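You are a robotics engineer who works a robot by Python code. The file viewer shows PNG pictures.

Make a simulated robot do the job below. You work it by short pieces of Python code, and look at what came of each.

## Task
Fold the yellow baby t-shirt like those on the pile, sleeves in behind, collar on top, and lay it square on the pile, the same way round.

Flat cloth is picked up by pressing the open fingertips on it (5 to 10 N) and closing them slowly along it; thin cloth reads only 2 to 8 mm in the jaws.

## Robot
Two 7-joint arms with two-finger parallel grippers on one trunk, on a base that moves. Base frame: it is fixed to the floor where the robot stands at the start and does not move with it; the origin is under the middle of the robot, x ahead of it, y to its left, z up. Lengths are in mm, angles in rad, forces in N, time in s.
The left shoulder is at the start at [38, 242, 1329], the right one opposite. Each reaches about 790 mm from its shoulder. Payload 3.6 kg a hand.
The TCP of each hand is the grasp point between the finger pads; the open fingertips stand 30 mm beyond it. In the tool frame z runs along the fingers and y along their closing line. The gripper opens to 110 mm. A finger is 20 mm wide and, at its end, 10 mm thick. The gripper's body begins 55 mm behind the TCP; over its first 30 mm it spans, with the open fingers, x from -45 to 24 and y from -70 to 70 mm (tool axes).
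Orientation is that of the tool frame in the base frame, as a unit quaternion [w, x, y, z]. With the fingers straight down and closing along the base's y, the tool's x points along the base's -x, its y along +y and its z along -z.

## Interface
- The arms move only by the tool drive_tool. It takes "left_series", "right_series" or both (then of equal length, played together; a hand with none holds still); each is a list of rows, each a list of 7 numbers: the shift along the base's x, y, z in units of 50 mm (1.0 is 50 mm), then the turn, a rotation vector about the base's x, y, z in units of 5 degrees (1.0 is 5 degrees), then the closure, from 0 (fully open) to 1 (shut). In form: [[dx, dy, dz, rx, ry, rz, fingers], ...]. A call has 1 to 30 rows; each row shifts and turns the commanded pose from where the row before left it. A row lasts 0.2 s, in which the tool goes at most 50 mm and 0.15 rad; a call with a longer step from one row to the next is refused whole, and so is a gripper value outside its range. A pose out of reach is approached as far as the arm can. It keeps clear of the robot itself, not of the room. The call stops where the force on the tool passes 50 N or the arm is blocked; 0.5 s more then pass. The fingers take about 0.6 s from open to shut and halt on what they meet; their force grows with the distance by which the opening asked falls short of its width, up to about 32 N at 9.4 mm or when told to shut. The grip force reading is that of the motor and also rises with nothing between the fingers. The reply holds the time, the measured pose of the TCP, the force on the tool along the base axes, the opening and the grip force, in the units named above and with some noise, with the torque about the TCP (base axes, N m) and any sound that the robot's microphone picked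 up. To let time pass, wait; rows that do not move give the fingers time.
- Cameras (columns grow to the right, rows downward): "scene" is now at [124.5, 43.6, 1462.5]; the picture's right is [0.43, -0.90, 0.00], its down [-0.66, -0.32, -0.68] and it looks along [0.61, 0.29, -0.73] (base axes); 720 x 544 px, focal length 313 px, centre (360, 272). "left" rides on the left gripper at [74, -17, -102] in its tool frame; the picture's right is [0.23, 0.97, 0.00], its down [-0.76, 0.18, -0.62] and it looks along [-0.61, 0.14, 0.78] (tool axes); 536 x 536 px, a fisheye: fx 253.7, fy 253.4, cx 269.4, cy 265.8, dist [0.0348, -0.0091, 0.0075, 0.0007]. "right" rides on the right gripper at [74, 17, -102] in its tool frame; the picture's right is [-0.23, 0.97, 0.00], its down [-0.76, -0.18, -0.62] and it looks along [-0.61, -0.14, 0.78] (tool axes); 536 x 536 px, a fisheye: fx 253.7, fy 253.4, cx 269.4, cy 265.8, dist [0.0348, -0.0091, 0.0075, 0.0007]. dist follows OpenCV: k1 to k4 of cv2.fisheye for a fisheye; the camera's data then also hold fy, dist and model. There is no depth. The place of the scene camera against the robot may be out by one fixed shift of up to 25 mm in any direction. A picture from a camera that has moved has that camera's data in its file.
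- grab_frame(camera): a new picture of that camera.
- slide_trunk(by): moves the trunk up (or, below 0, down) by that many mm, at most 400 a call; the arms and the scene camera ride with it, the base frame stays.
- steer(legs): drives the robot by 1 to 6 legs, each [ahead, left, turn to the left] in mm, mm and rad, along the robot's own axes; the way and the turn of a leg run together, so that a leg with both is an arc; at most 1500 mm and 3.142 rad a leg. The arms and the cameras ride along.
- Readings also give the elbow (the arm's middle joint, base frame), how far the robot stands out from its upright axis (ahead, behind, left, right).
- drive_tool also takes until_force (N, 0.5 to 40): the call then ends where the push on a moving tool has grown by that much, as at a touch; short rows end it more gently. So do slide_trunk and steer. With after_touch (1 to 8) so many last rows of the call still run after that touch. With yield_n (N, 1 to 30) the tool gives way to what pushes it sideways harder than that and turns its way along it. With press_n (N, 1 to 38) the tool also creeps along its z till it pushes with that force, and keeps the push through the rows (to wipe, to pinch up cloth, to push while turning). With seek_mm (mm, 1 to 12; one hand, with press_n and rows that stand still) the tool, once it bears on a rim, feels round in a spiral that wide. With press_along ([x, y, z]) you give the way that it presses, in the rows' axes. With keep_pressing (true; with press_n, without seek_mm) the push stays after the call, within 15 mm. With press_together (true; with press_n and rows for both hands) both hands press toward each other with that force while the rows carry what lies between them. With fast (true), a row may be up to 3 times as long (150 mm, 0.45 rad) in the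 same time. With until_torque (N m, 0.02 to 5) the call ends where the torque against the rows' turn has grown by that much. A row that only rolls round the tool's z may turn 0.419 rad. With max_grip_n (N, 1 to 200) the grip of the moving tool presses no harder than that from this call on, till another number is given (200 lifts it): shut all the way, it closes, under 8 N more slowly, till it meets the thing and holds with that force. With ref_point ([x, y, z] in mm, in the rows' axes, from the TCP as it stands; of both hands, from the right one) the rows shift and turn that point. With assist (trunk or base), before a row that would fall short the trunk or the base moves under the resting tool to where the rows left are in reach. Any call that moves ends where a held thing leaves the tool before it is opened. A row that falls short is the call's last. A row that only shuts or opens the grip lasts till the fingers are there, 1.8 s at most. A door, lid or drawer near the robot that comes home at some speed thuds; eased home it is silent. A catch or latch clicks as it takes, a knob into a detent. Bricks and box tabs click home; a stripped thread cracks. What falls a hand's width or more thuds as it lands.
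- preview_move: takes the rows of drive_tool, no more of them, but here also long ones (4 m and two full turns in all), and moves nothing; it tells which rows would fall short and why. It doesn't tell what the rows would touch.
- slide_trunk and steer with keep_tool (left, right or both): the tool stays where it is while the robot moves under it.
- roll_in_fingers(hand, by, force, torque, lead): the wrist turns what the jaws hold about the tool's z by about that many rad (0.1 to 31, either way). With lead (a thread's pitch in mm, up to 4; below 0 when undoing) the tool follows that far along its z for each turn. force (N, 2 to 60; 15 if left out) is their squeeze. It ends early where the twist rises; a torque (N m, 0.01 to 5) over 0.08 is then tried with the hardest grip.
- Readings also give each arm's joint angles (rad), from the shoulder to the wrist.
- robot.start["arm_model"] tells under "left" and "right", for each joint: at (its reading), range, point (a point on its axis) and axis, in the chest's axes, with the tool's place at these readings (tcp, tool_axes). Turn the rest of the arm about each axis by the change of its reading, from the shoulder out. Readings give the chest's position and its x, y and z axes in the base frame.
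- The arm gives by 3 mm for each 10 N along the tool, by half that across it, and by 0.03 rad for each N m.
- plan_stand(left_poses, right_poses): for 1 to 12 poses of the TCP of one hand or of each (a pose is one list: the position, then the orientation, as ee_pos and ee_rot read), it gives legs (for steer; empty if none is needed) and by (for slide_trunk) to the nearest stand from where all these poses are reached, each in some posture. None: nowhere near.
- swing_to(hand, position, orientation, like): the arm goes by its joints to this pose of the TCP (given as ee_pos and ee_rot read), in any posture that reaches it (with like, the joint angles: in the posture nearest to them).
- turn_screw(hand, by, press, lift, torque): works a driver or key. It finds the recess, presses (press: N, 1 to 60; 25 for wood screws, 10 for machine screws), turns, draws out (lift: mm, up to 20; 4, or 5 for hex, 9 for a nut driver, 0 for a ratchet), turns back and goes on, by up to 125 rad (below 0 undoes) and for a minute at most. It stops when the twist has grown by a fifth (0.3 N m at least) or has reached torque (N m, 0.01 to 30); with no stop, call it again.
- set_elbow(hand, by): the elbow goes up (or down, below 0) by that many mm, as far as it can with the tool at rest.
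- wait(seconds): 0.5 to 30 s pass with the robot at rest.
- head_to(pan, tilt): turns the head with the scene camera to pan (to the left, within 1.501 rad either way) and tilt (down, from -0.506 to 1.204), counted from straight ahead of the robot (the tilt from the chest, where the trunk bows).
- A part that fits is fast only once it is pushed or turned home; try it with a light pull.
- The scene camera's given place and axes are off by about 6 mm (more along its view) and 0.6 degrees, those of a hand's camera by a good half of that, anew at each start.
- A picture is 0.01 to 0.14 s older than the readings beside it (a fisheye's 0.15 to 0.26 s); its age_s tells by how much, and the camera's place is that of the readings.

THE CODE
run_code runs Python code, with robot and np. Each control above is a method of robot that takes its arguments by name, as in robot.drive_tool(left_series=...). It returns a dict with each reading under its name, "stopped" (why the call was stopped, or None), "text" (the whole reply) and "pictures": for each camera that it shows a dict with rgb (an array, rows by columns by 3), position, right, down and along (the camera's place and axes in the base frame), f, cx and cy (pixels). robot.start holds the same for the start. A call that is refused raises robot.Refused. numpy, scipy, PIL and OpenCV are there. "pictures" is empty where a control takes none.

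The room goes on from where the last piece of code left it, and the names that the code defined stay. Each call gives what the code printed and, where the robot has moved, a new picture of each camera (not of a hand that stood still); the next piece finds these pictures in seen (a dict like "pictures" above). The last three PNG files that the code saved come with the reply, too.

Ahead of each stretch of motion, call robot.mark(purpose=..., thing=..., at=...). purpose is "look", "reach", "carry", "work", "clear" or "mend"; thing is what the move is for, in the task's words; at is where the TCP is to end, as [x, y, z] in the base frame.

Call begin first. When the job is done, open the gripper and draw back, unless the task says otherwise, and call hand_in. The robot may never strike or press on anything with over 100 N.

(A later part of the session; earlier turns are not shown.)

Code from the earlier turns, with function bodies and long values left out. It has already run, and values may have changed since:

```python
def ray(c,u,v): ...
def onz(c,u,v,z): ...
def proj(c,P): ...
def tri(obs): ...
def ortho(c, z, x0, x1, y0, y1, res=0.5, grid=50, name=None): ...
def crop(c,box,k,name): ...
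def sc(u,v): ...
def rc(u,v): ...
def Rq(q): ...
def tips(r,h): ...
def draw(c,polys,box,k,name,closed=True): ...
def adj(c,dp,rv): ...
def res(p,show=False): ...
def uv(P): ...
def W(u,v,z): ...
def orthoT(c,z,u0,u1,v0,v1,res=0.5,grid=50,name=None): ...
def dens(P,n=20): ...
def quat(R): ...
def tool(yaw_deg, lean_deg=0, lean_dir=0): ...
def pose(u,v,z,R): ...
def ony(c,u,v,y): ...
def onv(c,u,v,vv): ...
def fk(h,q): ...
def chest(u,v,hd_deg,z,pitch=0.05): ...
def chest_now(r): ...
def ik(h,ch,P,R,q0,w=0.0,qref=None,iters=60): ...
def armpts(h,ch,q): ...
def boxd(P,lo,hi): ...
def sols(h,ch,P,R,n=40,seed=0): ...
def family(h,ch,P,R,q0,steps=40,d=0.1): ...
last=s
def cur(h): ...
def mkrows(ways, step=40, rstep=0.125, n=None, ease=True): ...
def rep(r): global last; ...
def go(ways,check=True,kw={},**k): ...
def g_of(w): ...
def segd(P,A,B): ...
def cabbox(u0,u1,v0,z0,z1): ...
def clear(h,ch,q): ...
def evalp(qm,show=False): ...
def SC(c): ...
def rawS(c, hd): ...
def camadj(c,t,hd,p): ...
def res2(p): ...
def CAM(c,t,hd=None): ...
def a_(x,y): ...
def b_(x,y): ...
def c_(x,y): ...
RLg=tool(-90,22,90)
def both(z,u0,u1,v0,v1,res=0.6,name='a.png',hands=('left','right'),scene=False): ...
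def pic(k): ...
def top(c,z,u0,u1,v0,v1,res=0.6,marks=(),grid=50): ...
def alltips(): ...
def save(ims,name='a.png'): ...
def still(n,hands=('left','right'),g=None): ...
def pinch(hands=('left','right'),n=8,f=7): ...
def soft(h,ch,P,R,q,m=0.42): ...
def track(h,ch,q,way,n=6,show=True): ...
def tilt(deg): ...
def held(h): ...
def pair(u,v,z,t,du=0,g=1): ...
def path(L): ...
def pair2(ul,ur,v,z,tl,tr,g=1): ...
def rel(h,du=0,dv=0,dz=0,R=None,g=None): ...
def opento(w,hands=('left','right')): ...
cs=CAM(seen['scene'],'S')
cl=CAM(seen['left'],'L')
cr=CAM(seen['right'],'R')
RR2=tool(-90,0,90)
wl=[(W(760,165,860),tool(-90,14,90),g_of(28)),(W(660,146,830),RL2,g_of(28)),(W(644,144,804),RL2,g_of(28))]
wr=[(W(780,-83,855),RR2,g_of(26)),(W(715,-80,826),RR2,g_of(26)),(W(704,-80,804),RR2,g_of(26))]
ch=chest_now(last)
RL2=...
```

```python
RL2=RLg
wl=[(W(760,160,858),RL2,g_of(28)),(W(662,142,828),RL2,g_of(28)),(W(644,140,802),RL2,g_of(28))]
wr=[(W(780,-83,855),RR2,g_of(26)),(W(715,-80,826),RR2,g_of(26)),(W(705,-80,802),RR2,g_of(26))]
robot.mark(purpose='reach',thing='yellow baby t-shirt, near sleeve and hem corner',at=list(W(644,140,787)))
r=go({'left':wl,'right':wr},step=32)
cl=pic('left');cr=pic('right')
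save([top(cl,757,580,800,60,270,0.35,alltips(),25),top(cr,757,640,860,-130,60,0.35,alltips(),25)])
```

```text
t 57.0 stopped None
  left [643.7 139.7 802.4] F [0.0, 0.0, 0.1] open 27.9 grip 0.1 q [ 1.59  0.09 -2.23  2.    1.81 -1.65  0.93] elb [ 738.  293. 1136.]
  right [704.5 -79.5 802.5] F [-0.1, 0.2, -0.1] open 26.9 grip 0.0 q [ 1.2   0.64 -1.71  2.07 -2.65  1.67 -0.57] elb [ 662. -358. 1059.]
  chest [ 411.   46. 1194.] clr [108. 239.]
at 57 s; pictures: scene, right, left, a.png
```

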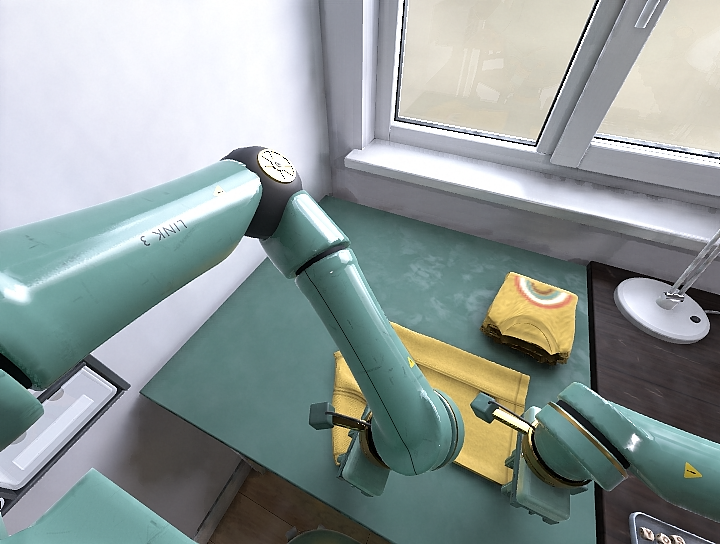

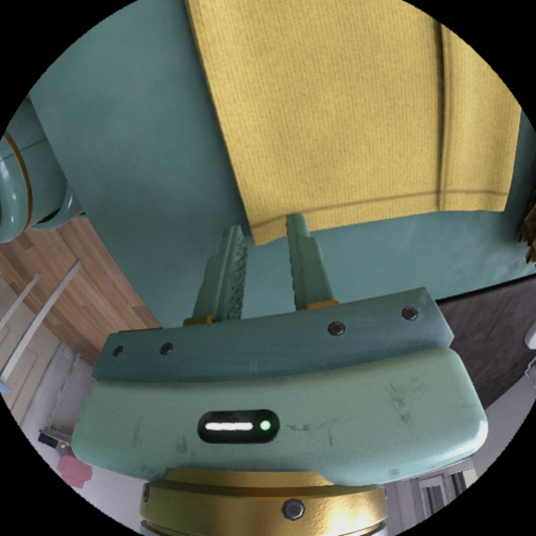

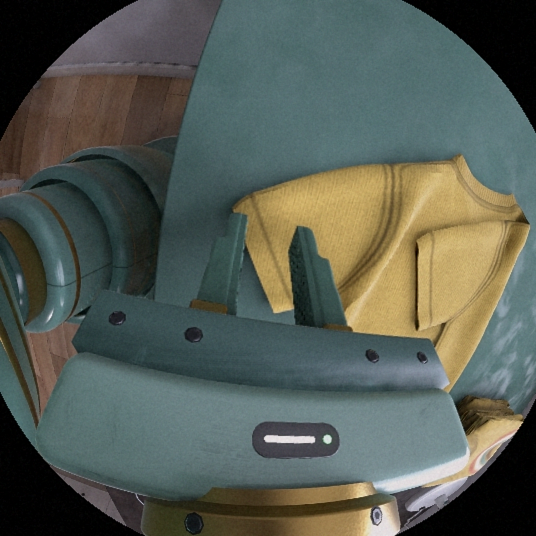

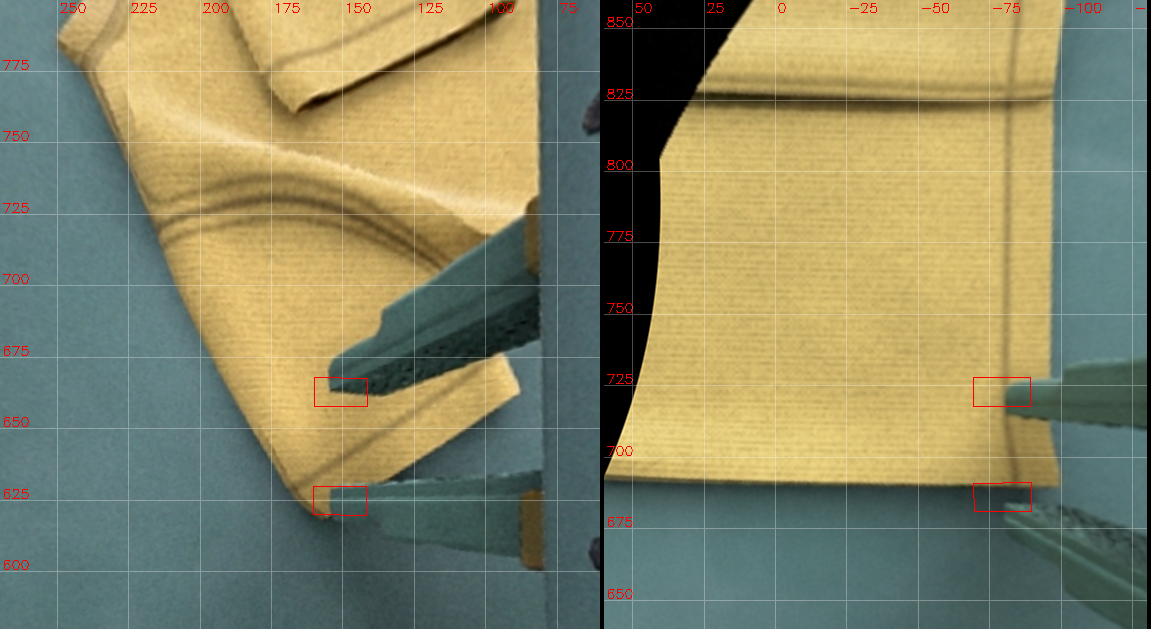

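```python
r=go({'left':[(W(650,143,789.5),RL2,g_of(28))],'right':[(W(712,-80,789.5),RR2,g_of(26))]},n=2)
r=rep(robot.drive_tool(**still(5),press_n=7,press_along=[0,0,-1]))
cl=pic('left');cr=pic('right')
save([top(cl,757,580,800,60,270,0.35,alltips(),25),top(cr,757,640,860,-130,60,0.35,alltips(),25)])
```

```text
t 58.2 stopped None
  left [650.3 142.6 789.5] F [-0.1, -0.4, 0.0] open 27.9 grip 0.0 q [ 1.56  0.09 -2.24  1.96  1.78 -1.64  0.91] elb [ 736.  295. 1127.]
  right [712.2 -80.5 789.4] F [-0.2, 0.3, -0.1] open 25.8 grip 0.0 q [ 1.19  0.63 -1.71  2.01 -2.65  1.64 -0.59] elb [ 662. -355. 1054.]
  chest [ 411.   46. 1194.] clr [105. 238.]
t 59.4 stopped None
  left [649.9 143.  784.8] F [-0.3, 0.9, 8.1] open 27.9 grip 0.0 q [ 1.55  0.09 -2.25  1.95  1.77 -1.64  0.9 ] elb [ 736.  295. 1123.]
  right [712.7 -79.9 785.7] F [-0.1, -0.2, 7.3] open 25.8 grip 0.0 q [ 1.18  0.62 -1.72  2.   -2.66  1.63 -0.58] elb [ 661. -354. 1052.]
  chest [ 410.   47. 1195.] clr [104. 238.]
at 59 s; pictures: scene, right, left, a.png
```

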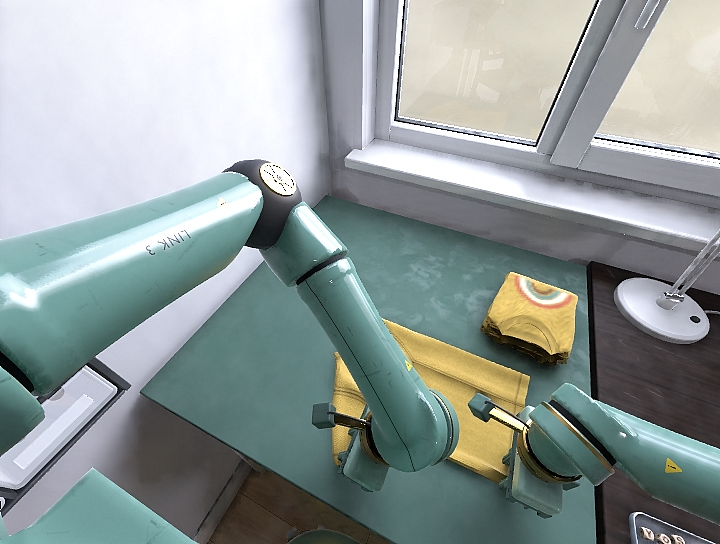

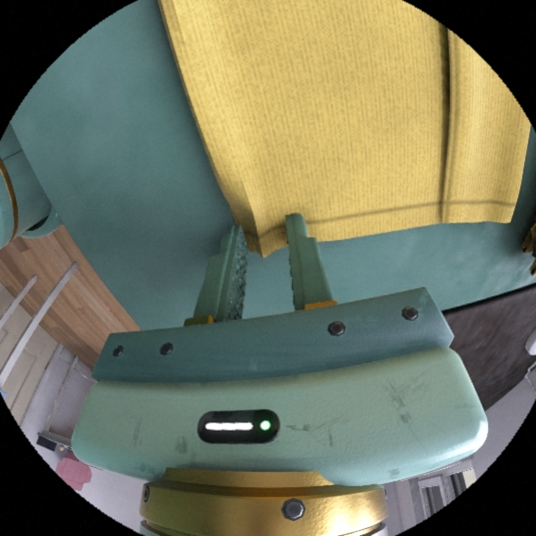

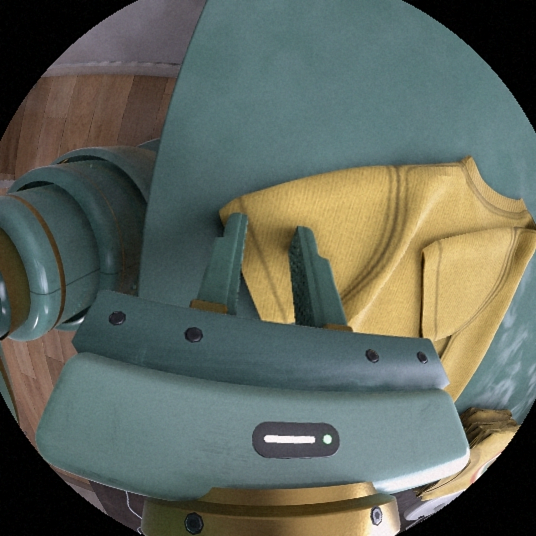

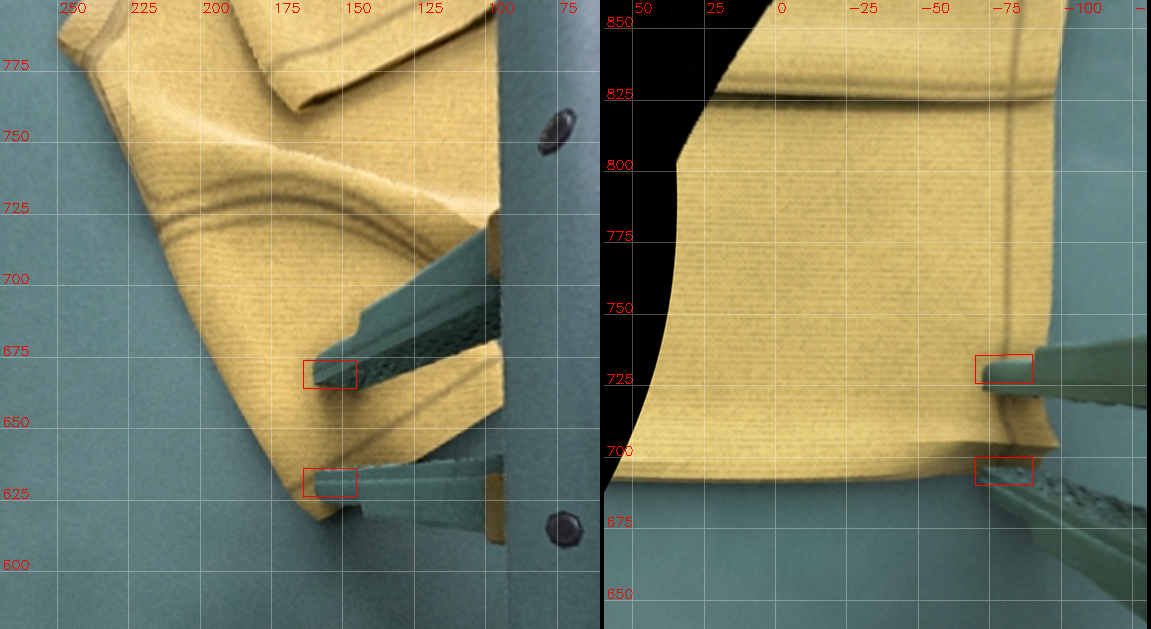

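```python
robot.mark(purpose='work',thing='yellow baby t-shirt, pinch the near sleeve and hem corner',at=list(cur('left')[0]))
r=pinch(n=4)
cl=pic('left');cr=pic('right')
save([top(cl,757,580,920,60,270,0.45,alltips(),25),top(cr,757,580,920,-130,60,0.45,alltips(),25)])
crop(cr,(190,140,350,300),5,'b.png');crop(cl,(190,140,350,300),5,'c.png')
```

```text
t 66.4 stopped None
  left [650.3 142.6 784.6] F [-0.2, 0.8, 7.5] open 2.0 grip 27.2 q [ 1.55  0.09 -2.25  1.94  1.78 -1.64  0.89] elb [ 736.  295. 1124.]
  right [713.  -80.  785.8] F [0.4, 0.3, 7.5] open 2.4 grip 25.3 q [ 1.18  0.63 -1.71  2.   -2.66  1.63 -0.58] elb [ 661. -355. 1051.]
  chest [ 410.   47. 1195.] clr [104. 238.]
at 66 s; pictures: scene, right, left, a.png, b.png, c.png
```

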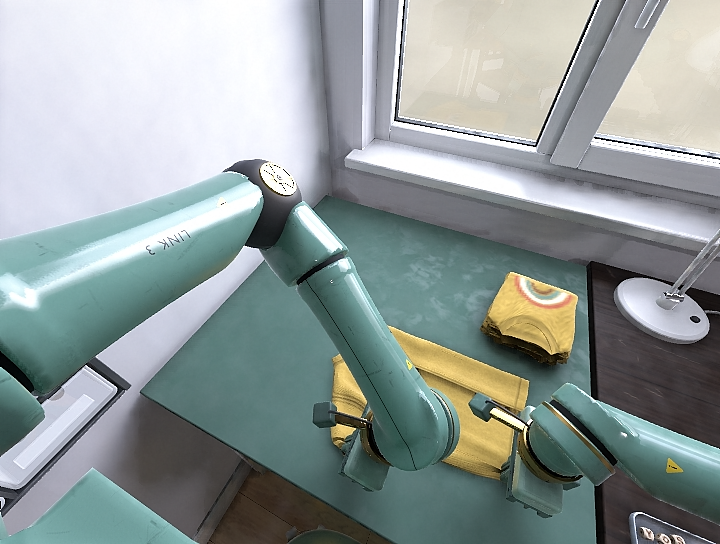

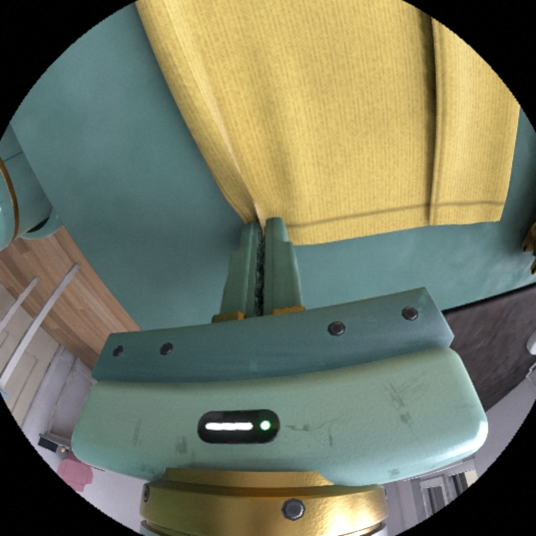

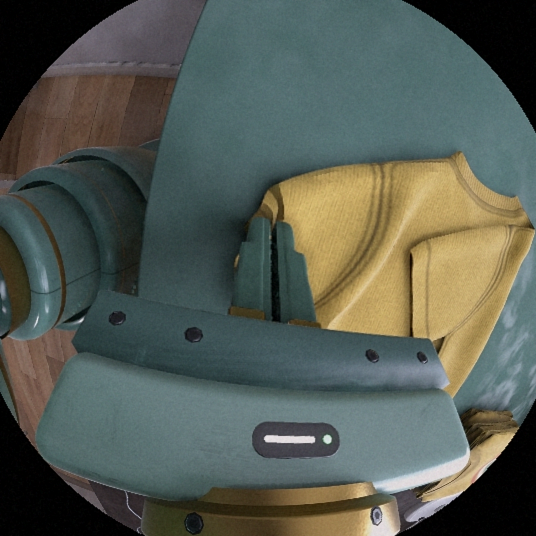

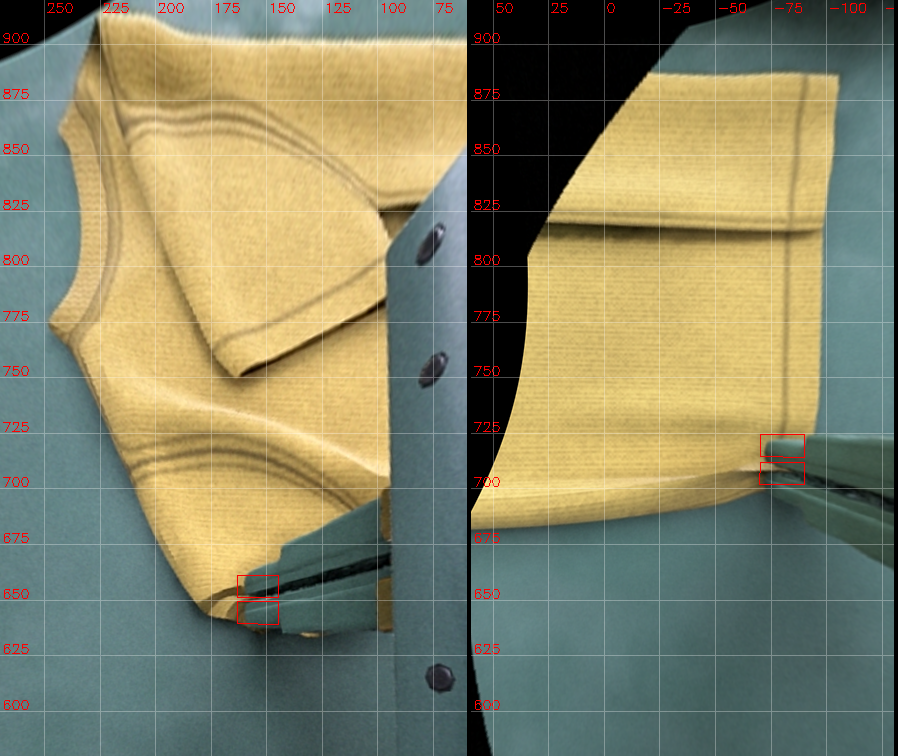

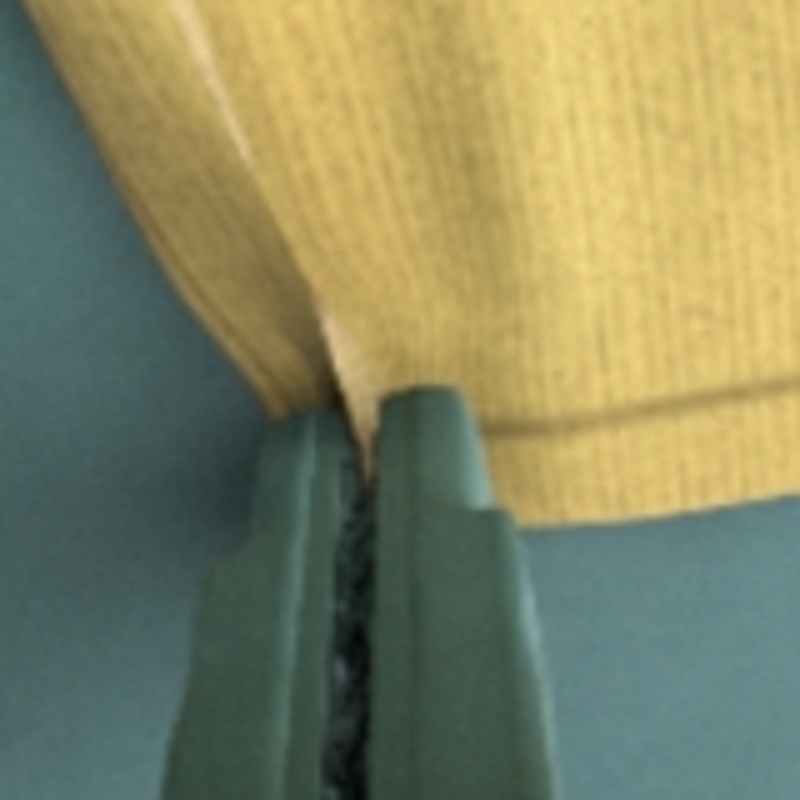

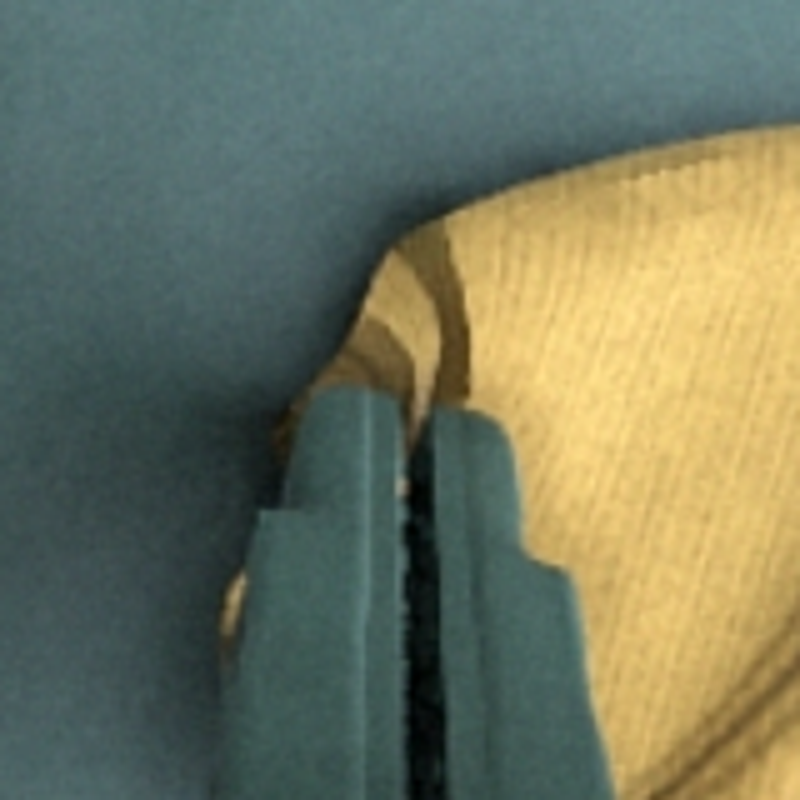

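```python
def tipw(u,v,z,R,g=1,D=30): return (W(u,v,z)-R.apply([0,0,D]),R,g)
def tipnow(h):
    P,R=cur(h);return uv(P+R.apply([0,0,30]))
tl,tr=tipnow('left'),tipnow('right');print(tl,tr)
wl=[tipw(668,tl[1],798,tilt(4)*RL2),tipw(715,tl[1]-1,834,tilt(12)*RL2),tipw(770,tl[1]-2,832,tilt(20)*RL2),tipw(815,tl[1]-3,798,tilt(26)*RL2),tipw(832,tl[1]-4,776,tilt(27)*RL2)]
wr=[tipw(717,tr[1],769,tilt(6)*RR2),tipw(727,tr[1],778,tilt(16)*RR2),tipw(738,tr[1],780,tilt(27)*RR2),tipw(747,tr[1],777,tilt(35)*RR2),tipw(751,tr[1],773,tilt(38)*RR2)]
ch=chest_now(last);track('left',ch,last['left_joint angles'],wl);track('right',ch,last['right_joint angles'],wr)
robot.mark(purpose='work',thing='yellow baby t-shirt, fold the second side and sleeve in',at=list(wl[-1][0]))
r=go({'left':wl,'right':wr},step=18,rstep=0.07)
cl=pic('left');cr=pic('right');cs=pic('scene')
save([top(c,760,680,920,-130,270,0.7,alltips(),25) for c in(cs,cl,cr)])
crop(cs,(320,290,580,500),5,'b.png')
```

```text
[650.2  154.03 756.85] [713.16 -80.06 755.8 ]
   left [670. 143. 826.] [ 1.59  0.18 -2.11  1.96  1.94 -1.75  0.8 ] err 0.000 elb [ 737.  320. 1140.] clr [ 97. 215.]
   left [721. 142. 861.] [ 1.65  0.21 -2.02  1.78  2.19 -1.83  0.52] err 0.000 elb [ 738.  330. 1161.] clr [100. 205.]
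   left [780. 141. 858.] [ 1.6   0.16 -1.98  1.41  2.37 -1.96  0.25] err 0.000 elb [ 739.  311. 1147.] clr [102. 207.]
   left [827. 140. 823.] [ 1.47  0.   -1.95  0.91  2.43 -2.09 -0.02] err 0.000 elb [ 730.  263. 1106.] clr [103. 230.]
   left [845. 139. 801.] [ 1.35 -0.11 -1.86  0.6   2.34 -2.17 -0.15] err 0.000 elb [ 714.  227. 1077.] clr [109. 247.]
   right [720. -80. 799.] [ 1.35  0.59 -1.84  1.94 -2.37  1.52 -0.58] err 0.000 elb [ 685. -346. 1088.] clr 
   right [735. -80. 807.] [ 1.37  0.55 -1.8   1.76 -2.14  1.58 -0.8 ] err 0.000 elb [ 693. -333. 1093.] clr 
   right [752. -80. 807.] [ 1.38  0.47 -1.8   1.52 -1.95  1.69 -1.06] err 0.000 elb [ 704. -309. 1091.] clr 
   right [764. -80. 802.] [ 1.38  0.38 -1.83  1.29 -1.85  1.81 -1.26] err 0.000 elb [ 712. -283. 1086.] clr 
   right [769. -80. 797.] [ 1.37  0.33 -1.85  1.18 -1.82  1.86 -1.35] err 0.000 elb [ 714. -269. 1082.] clr 
t 70.6 stopped None
  left [844.6 138.6 798.4] F [0.7, -0.6, -0.7] open 2.0 grip 26.2 q [ 1.4  -0.12 -2.01  0.61  2.44 -2.07 -0.2 ] elb [ 718.  225. 1086.]
  right [769.2 -80.6 793.5] F [-0.3, 0.4, 0.2] open 2.4 grip 25.0 q [ 1.29  0.34 -1.72  1.17 -1.97  1.96 -1.39] elb [ 706. -272. 1064.]
  chest [ 411.   46. 1194.] clr [117. 247.]
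at 71 s; pictures: scene, right, left, a.png, b.png
```

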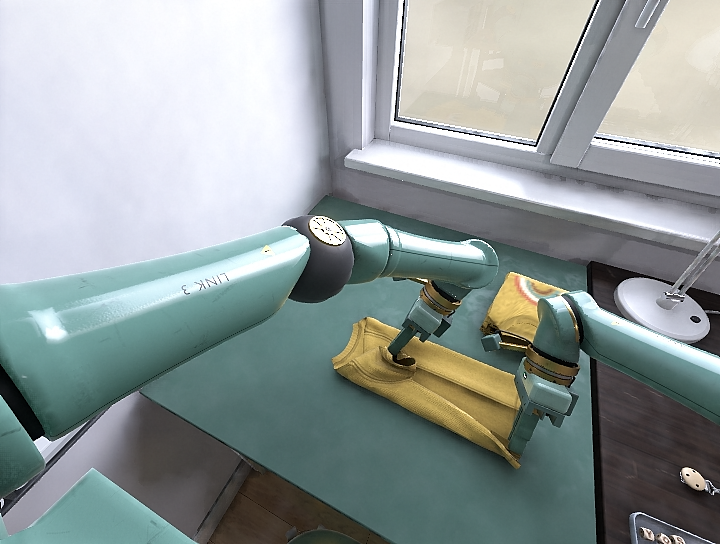

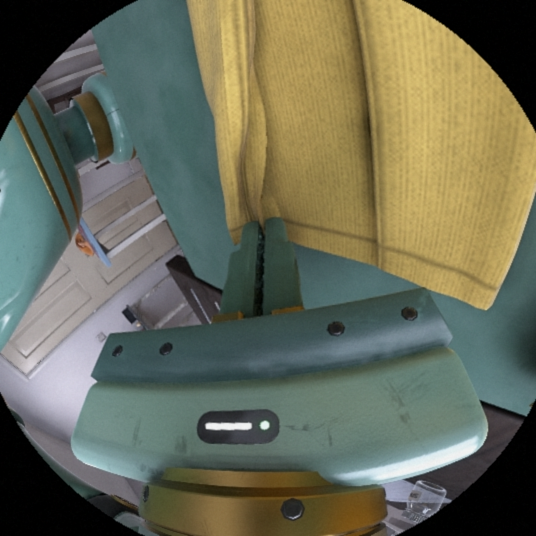

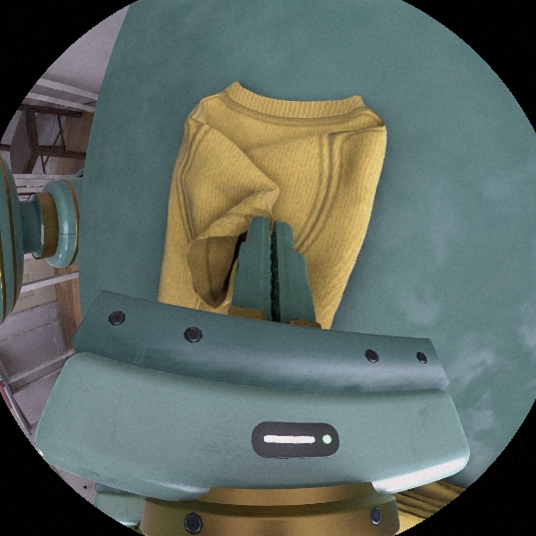

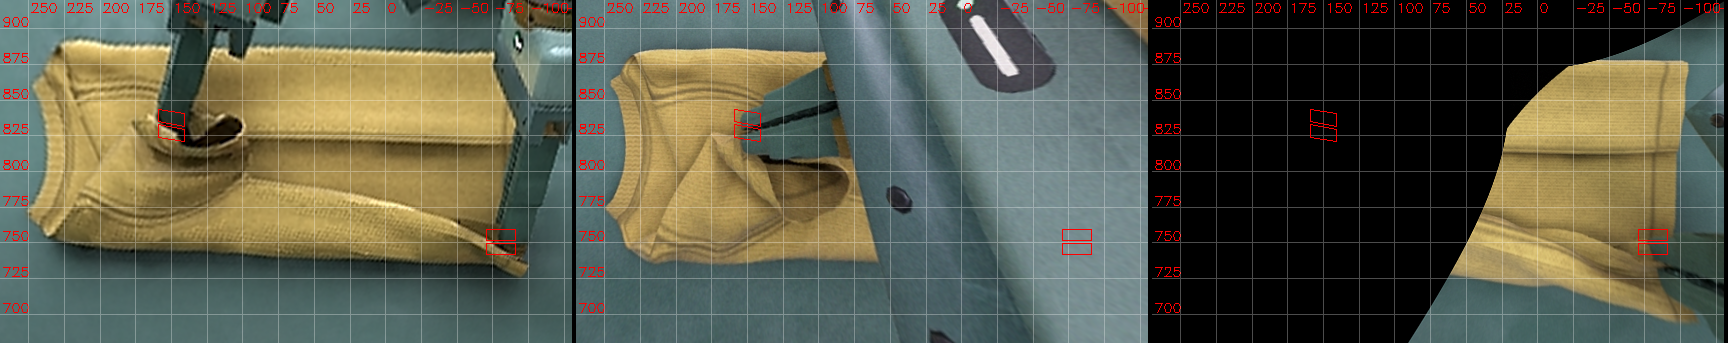

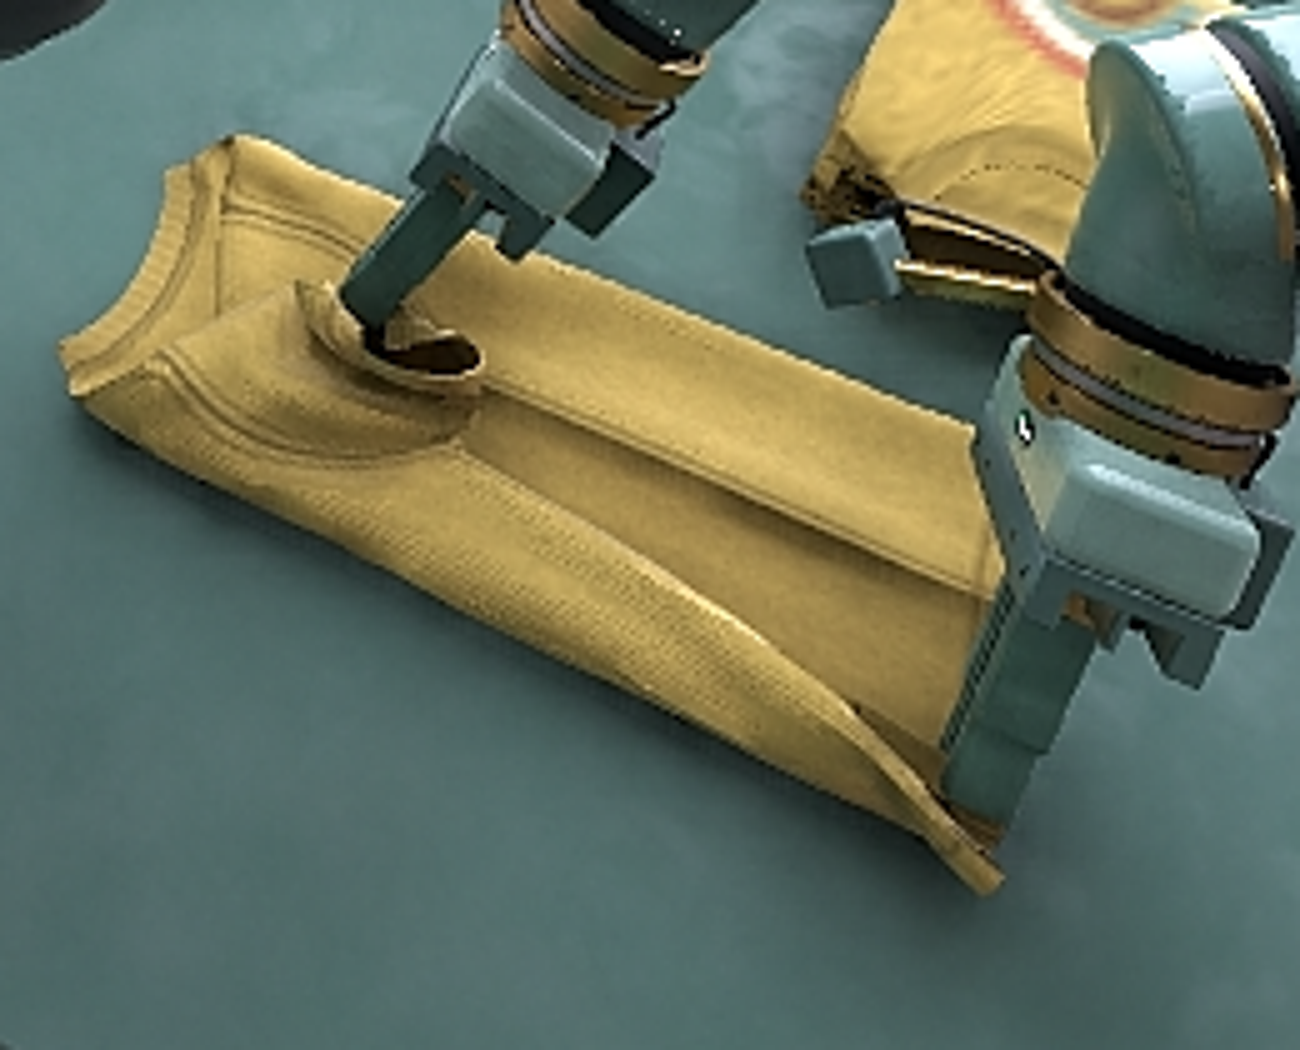

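```python
crop(cr,(160,20,400,290),4,'a.png');crop(cl,(150,70,400,340),4,'b.png');crop(cs,(470,410,550,480),12,'c.png')
print(uv(cr['position']),uv(cl['position']),uv(cs['position']))
print(tri([(cr,233,244),(cs,519,468)]))
```

```text
[847.02  -6.25 862.44] [883.95 169.49 915.22] [ 529.88   79.73 1318.11]
(array([724.82,  69.02, 779.36]), [array([-0., -0.]), array([-0., -0.])])
at 71 s; pictures: a.png, b.png, c.png
```

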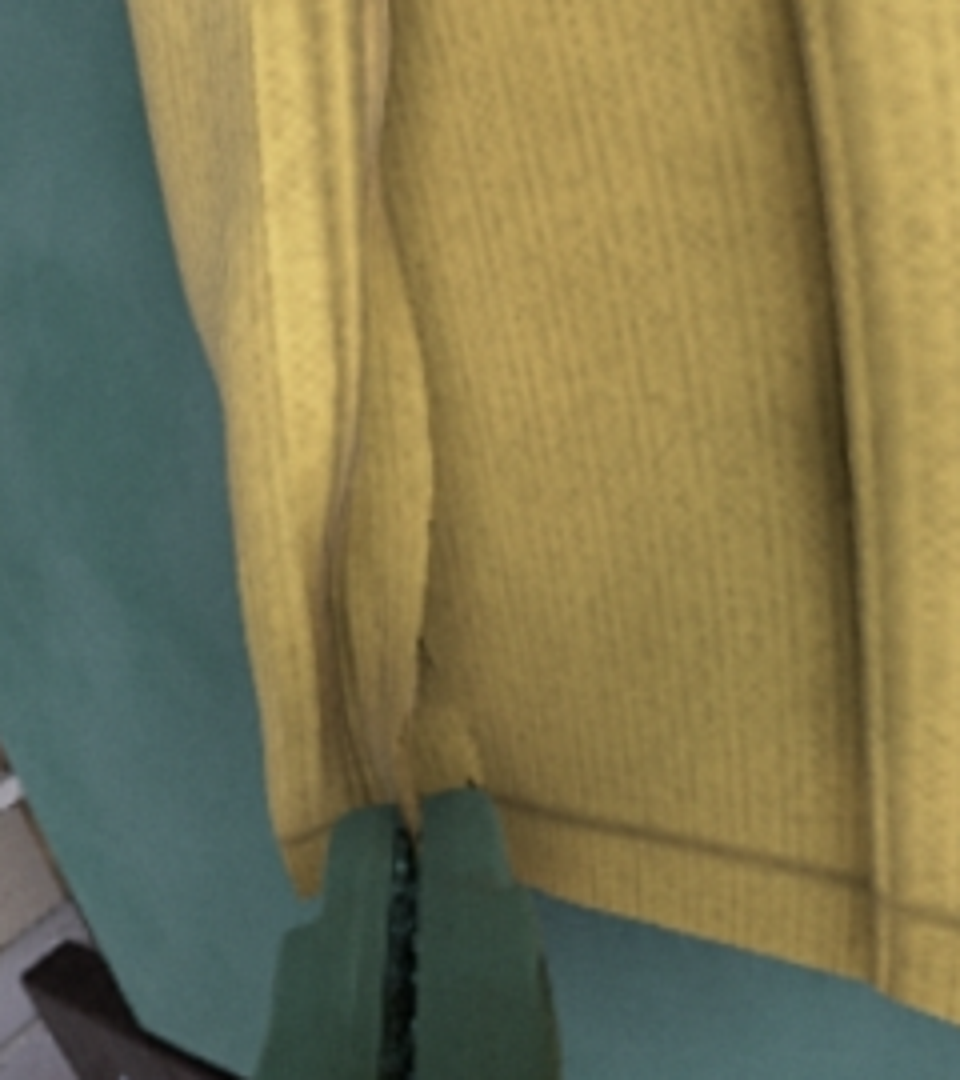

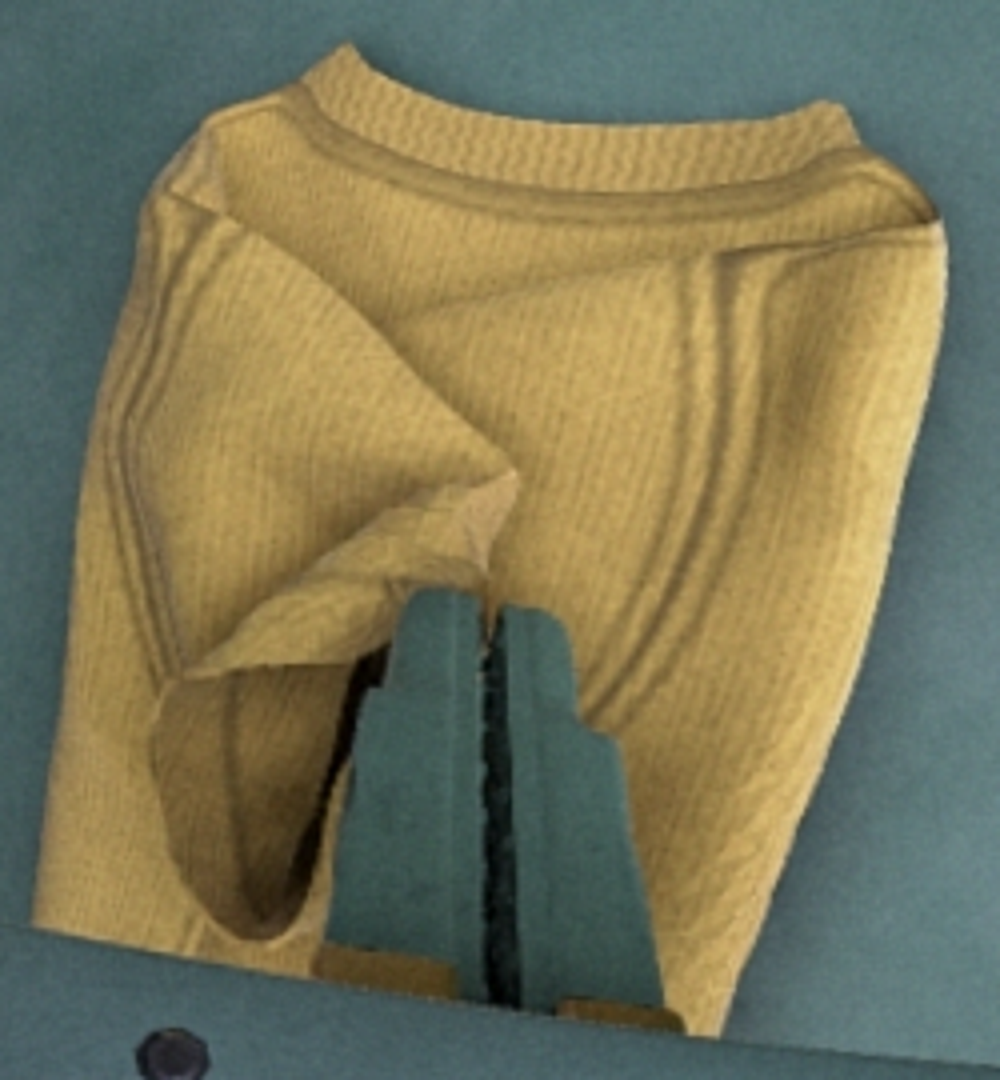

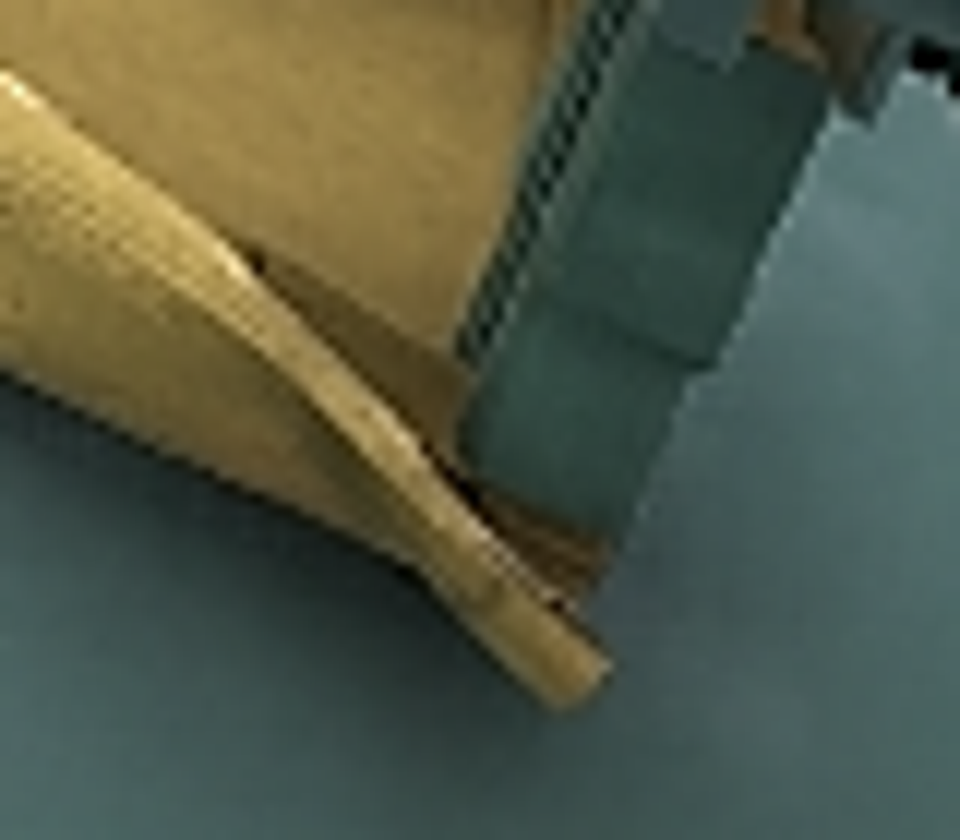

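```python
tl,tr=tipnow('left'),tipnow('right');print(tl,tr)
RLe=tilt(25)*RL2;RRe=tilt(38)*RR2
r=go({'left':[tipw(tl[0]+10,tl[1],775,RLe)],'right':[tipw(tr[0]+14,tr[1],776,RRe)]},n=3)
crop(pic('scene'),(320,290,580,500),5,'a.png')
robot.mark(purpose='clear',thing='yellow baby t-shirt, second fold',at=list(W(850,140,870)))
opento(14)
tl,tr=tipnow('left'),tipnow('right')
wl=[tipw(tl[0]+14,tl[1],786,tilt(22)*RL2,g_of(14)),tipw(tl[0]+24,tl[1],812,tilt(17)*RL2,g_of(14)),tipw(tl[0]+15,tl[1]-5,850,tilt(8)*RL2,g_of(20))]
wr=[tipw(tr[0]+14,tr[1],784,tilt(36)*RR2,g_of(14)),tipw(tr[0]+30,tr[1]-4,805,tilt(30)*RR2,g_of(14)),tipw(tr[0]+40,tr[1]-12,835,tilt(18)*RR2,g_of(20))]
r=go({'left':wl,'right':wr},step=20,rstep=0.1)
cl=pic('left');cr=pic('right');cs=pic('scene')
save([top(c,762,680,920,-130,270,0.7,(),25) for c in(cs,cl,cr)],'b.png')
crop(cs,(320,290,580,500),5,'c.png')
```

```text
[832.17 149.9  773.56] [750.52 -80.5  770.03]
t 71.8 stopped None
  left [854.1 139.5 800.5] F [0.6, -0.5, -0.7] open 2.0 grip 26.7 q [ 1.41 -0.13 -2.    0.59  2.41 -2.06 -0.22] elb [ 718.  223. 1088.]
  right [782.5 -80.  799.3] F [-0.3, 0.2, 0.3] open 2.4 grip 25.1 q [ 1.31  0.32 -1.72  1.12 -1.96  1.98 -1.43] elb [ 711. -265. 1070.]
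  chest [ 411.   46. 1194.] clr [118. 247.]
t 77.2 stopped None
  left [854.1 138.9 800.5] F [0.7, -0.3, -0.9] open 13.9 grip 0.1 q [ 1.4  -0.13 -2.    0.58  2.41 -2.06 -0.22] elb [ 717.  222. 1087.]
  right [782.5 -80.3 799.5] F [-0.3, 0.1, 0.1] open 14.3 grip 0.1 q [ 1.32  0.32 -1.73  1.12 -1.97  1.98 -1.42] elb [ 711. -265. 1070.]
  chest [ 411.   46. 1194.] clr [118. 247.]
t 78.8 stopped None
  left [861.9 133.8 877.6] F [0.5, -0.2, -0.3] open 20.1 grip 0.0 q [ 1.7   0.07 -2.05  1.21  2.27 -1.85  0.1 ] elb [ 743.  284. 1173.]
  right [813.3 -92.  864.2] F [-0.1, 0.0, -0.2] open 20.4 grip 0.1 q [ 1.44  0.51 -1.64  1.52 -2.11  1.83 -1.14] elb [ 706. -322. 1113.]
  chest [ 411.   46. 1194.] clr [119. 241.]
at 79 s; pictures: scene, right, left, a.png, b.png, c.png
```

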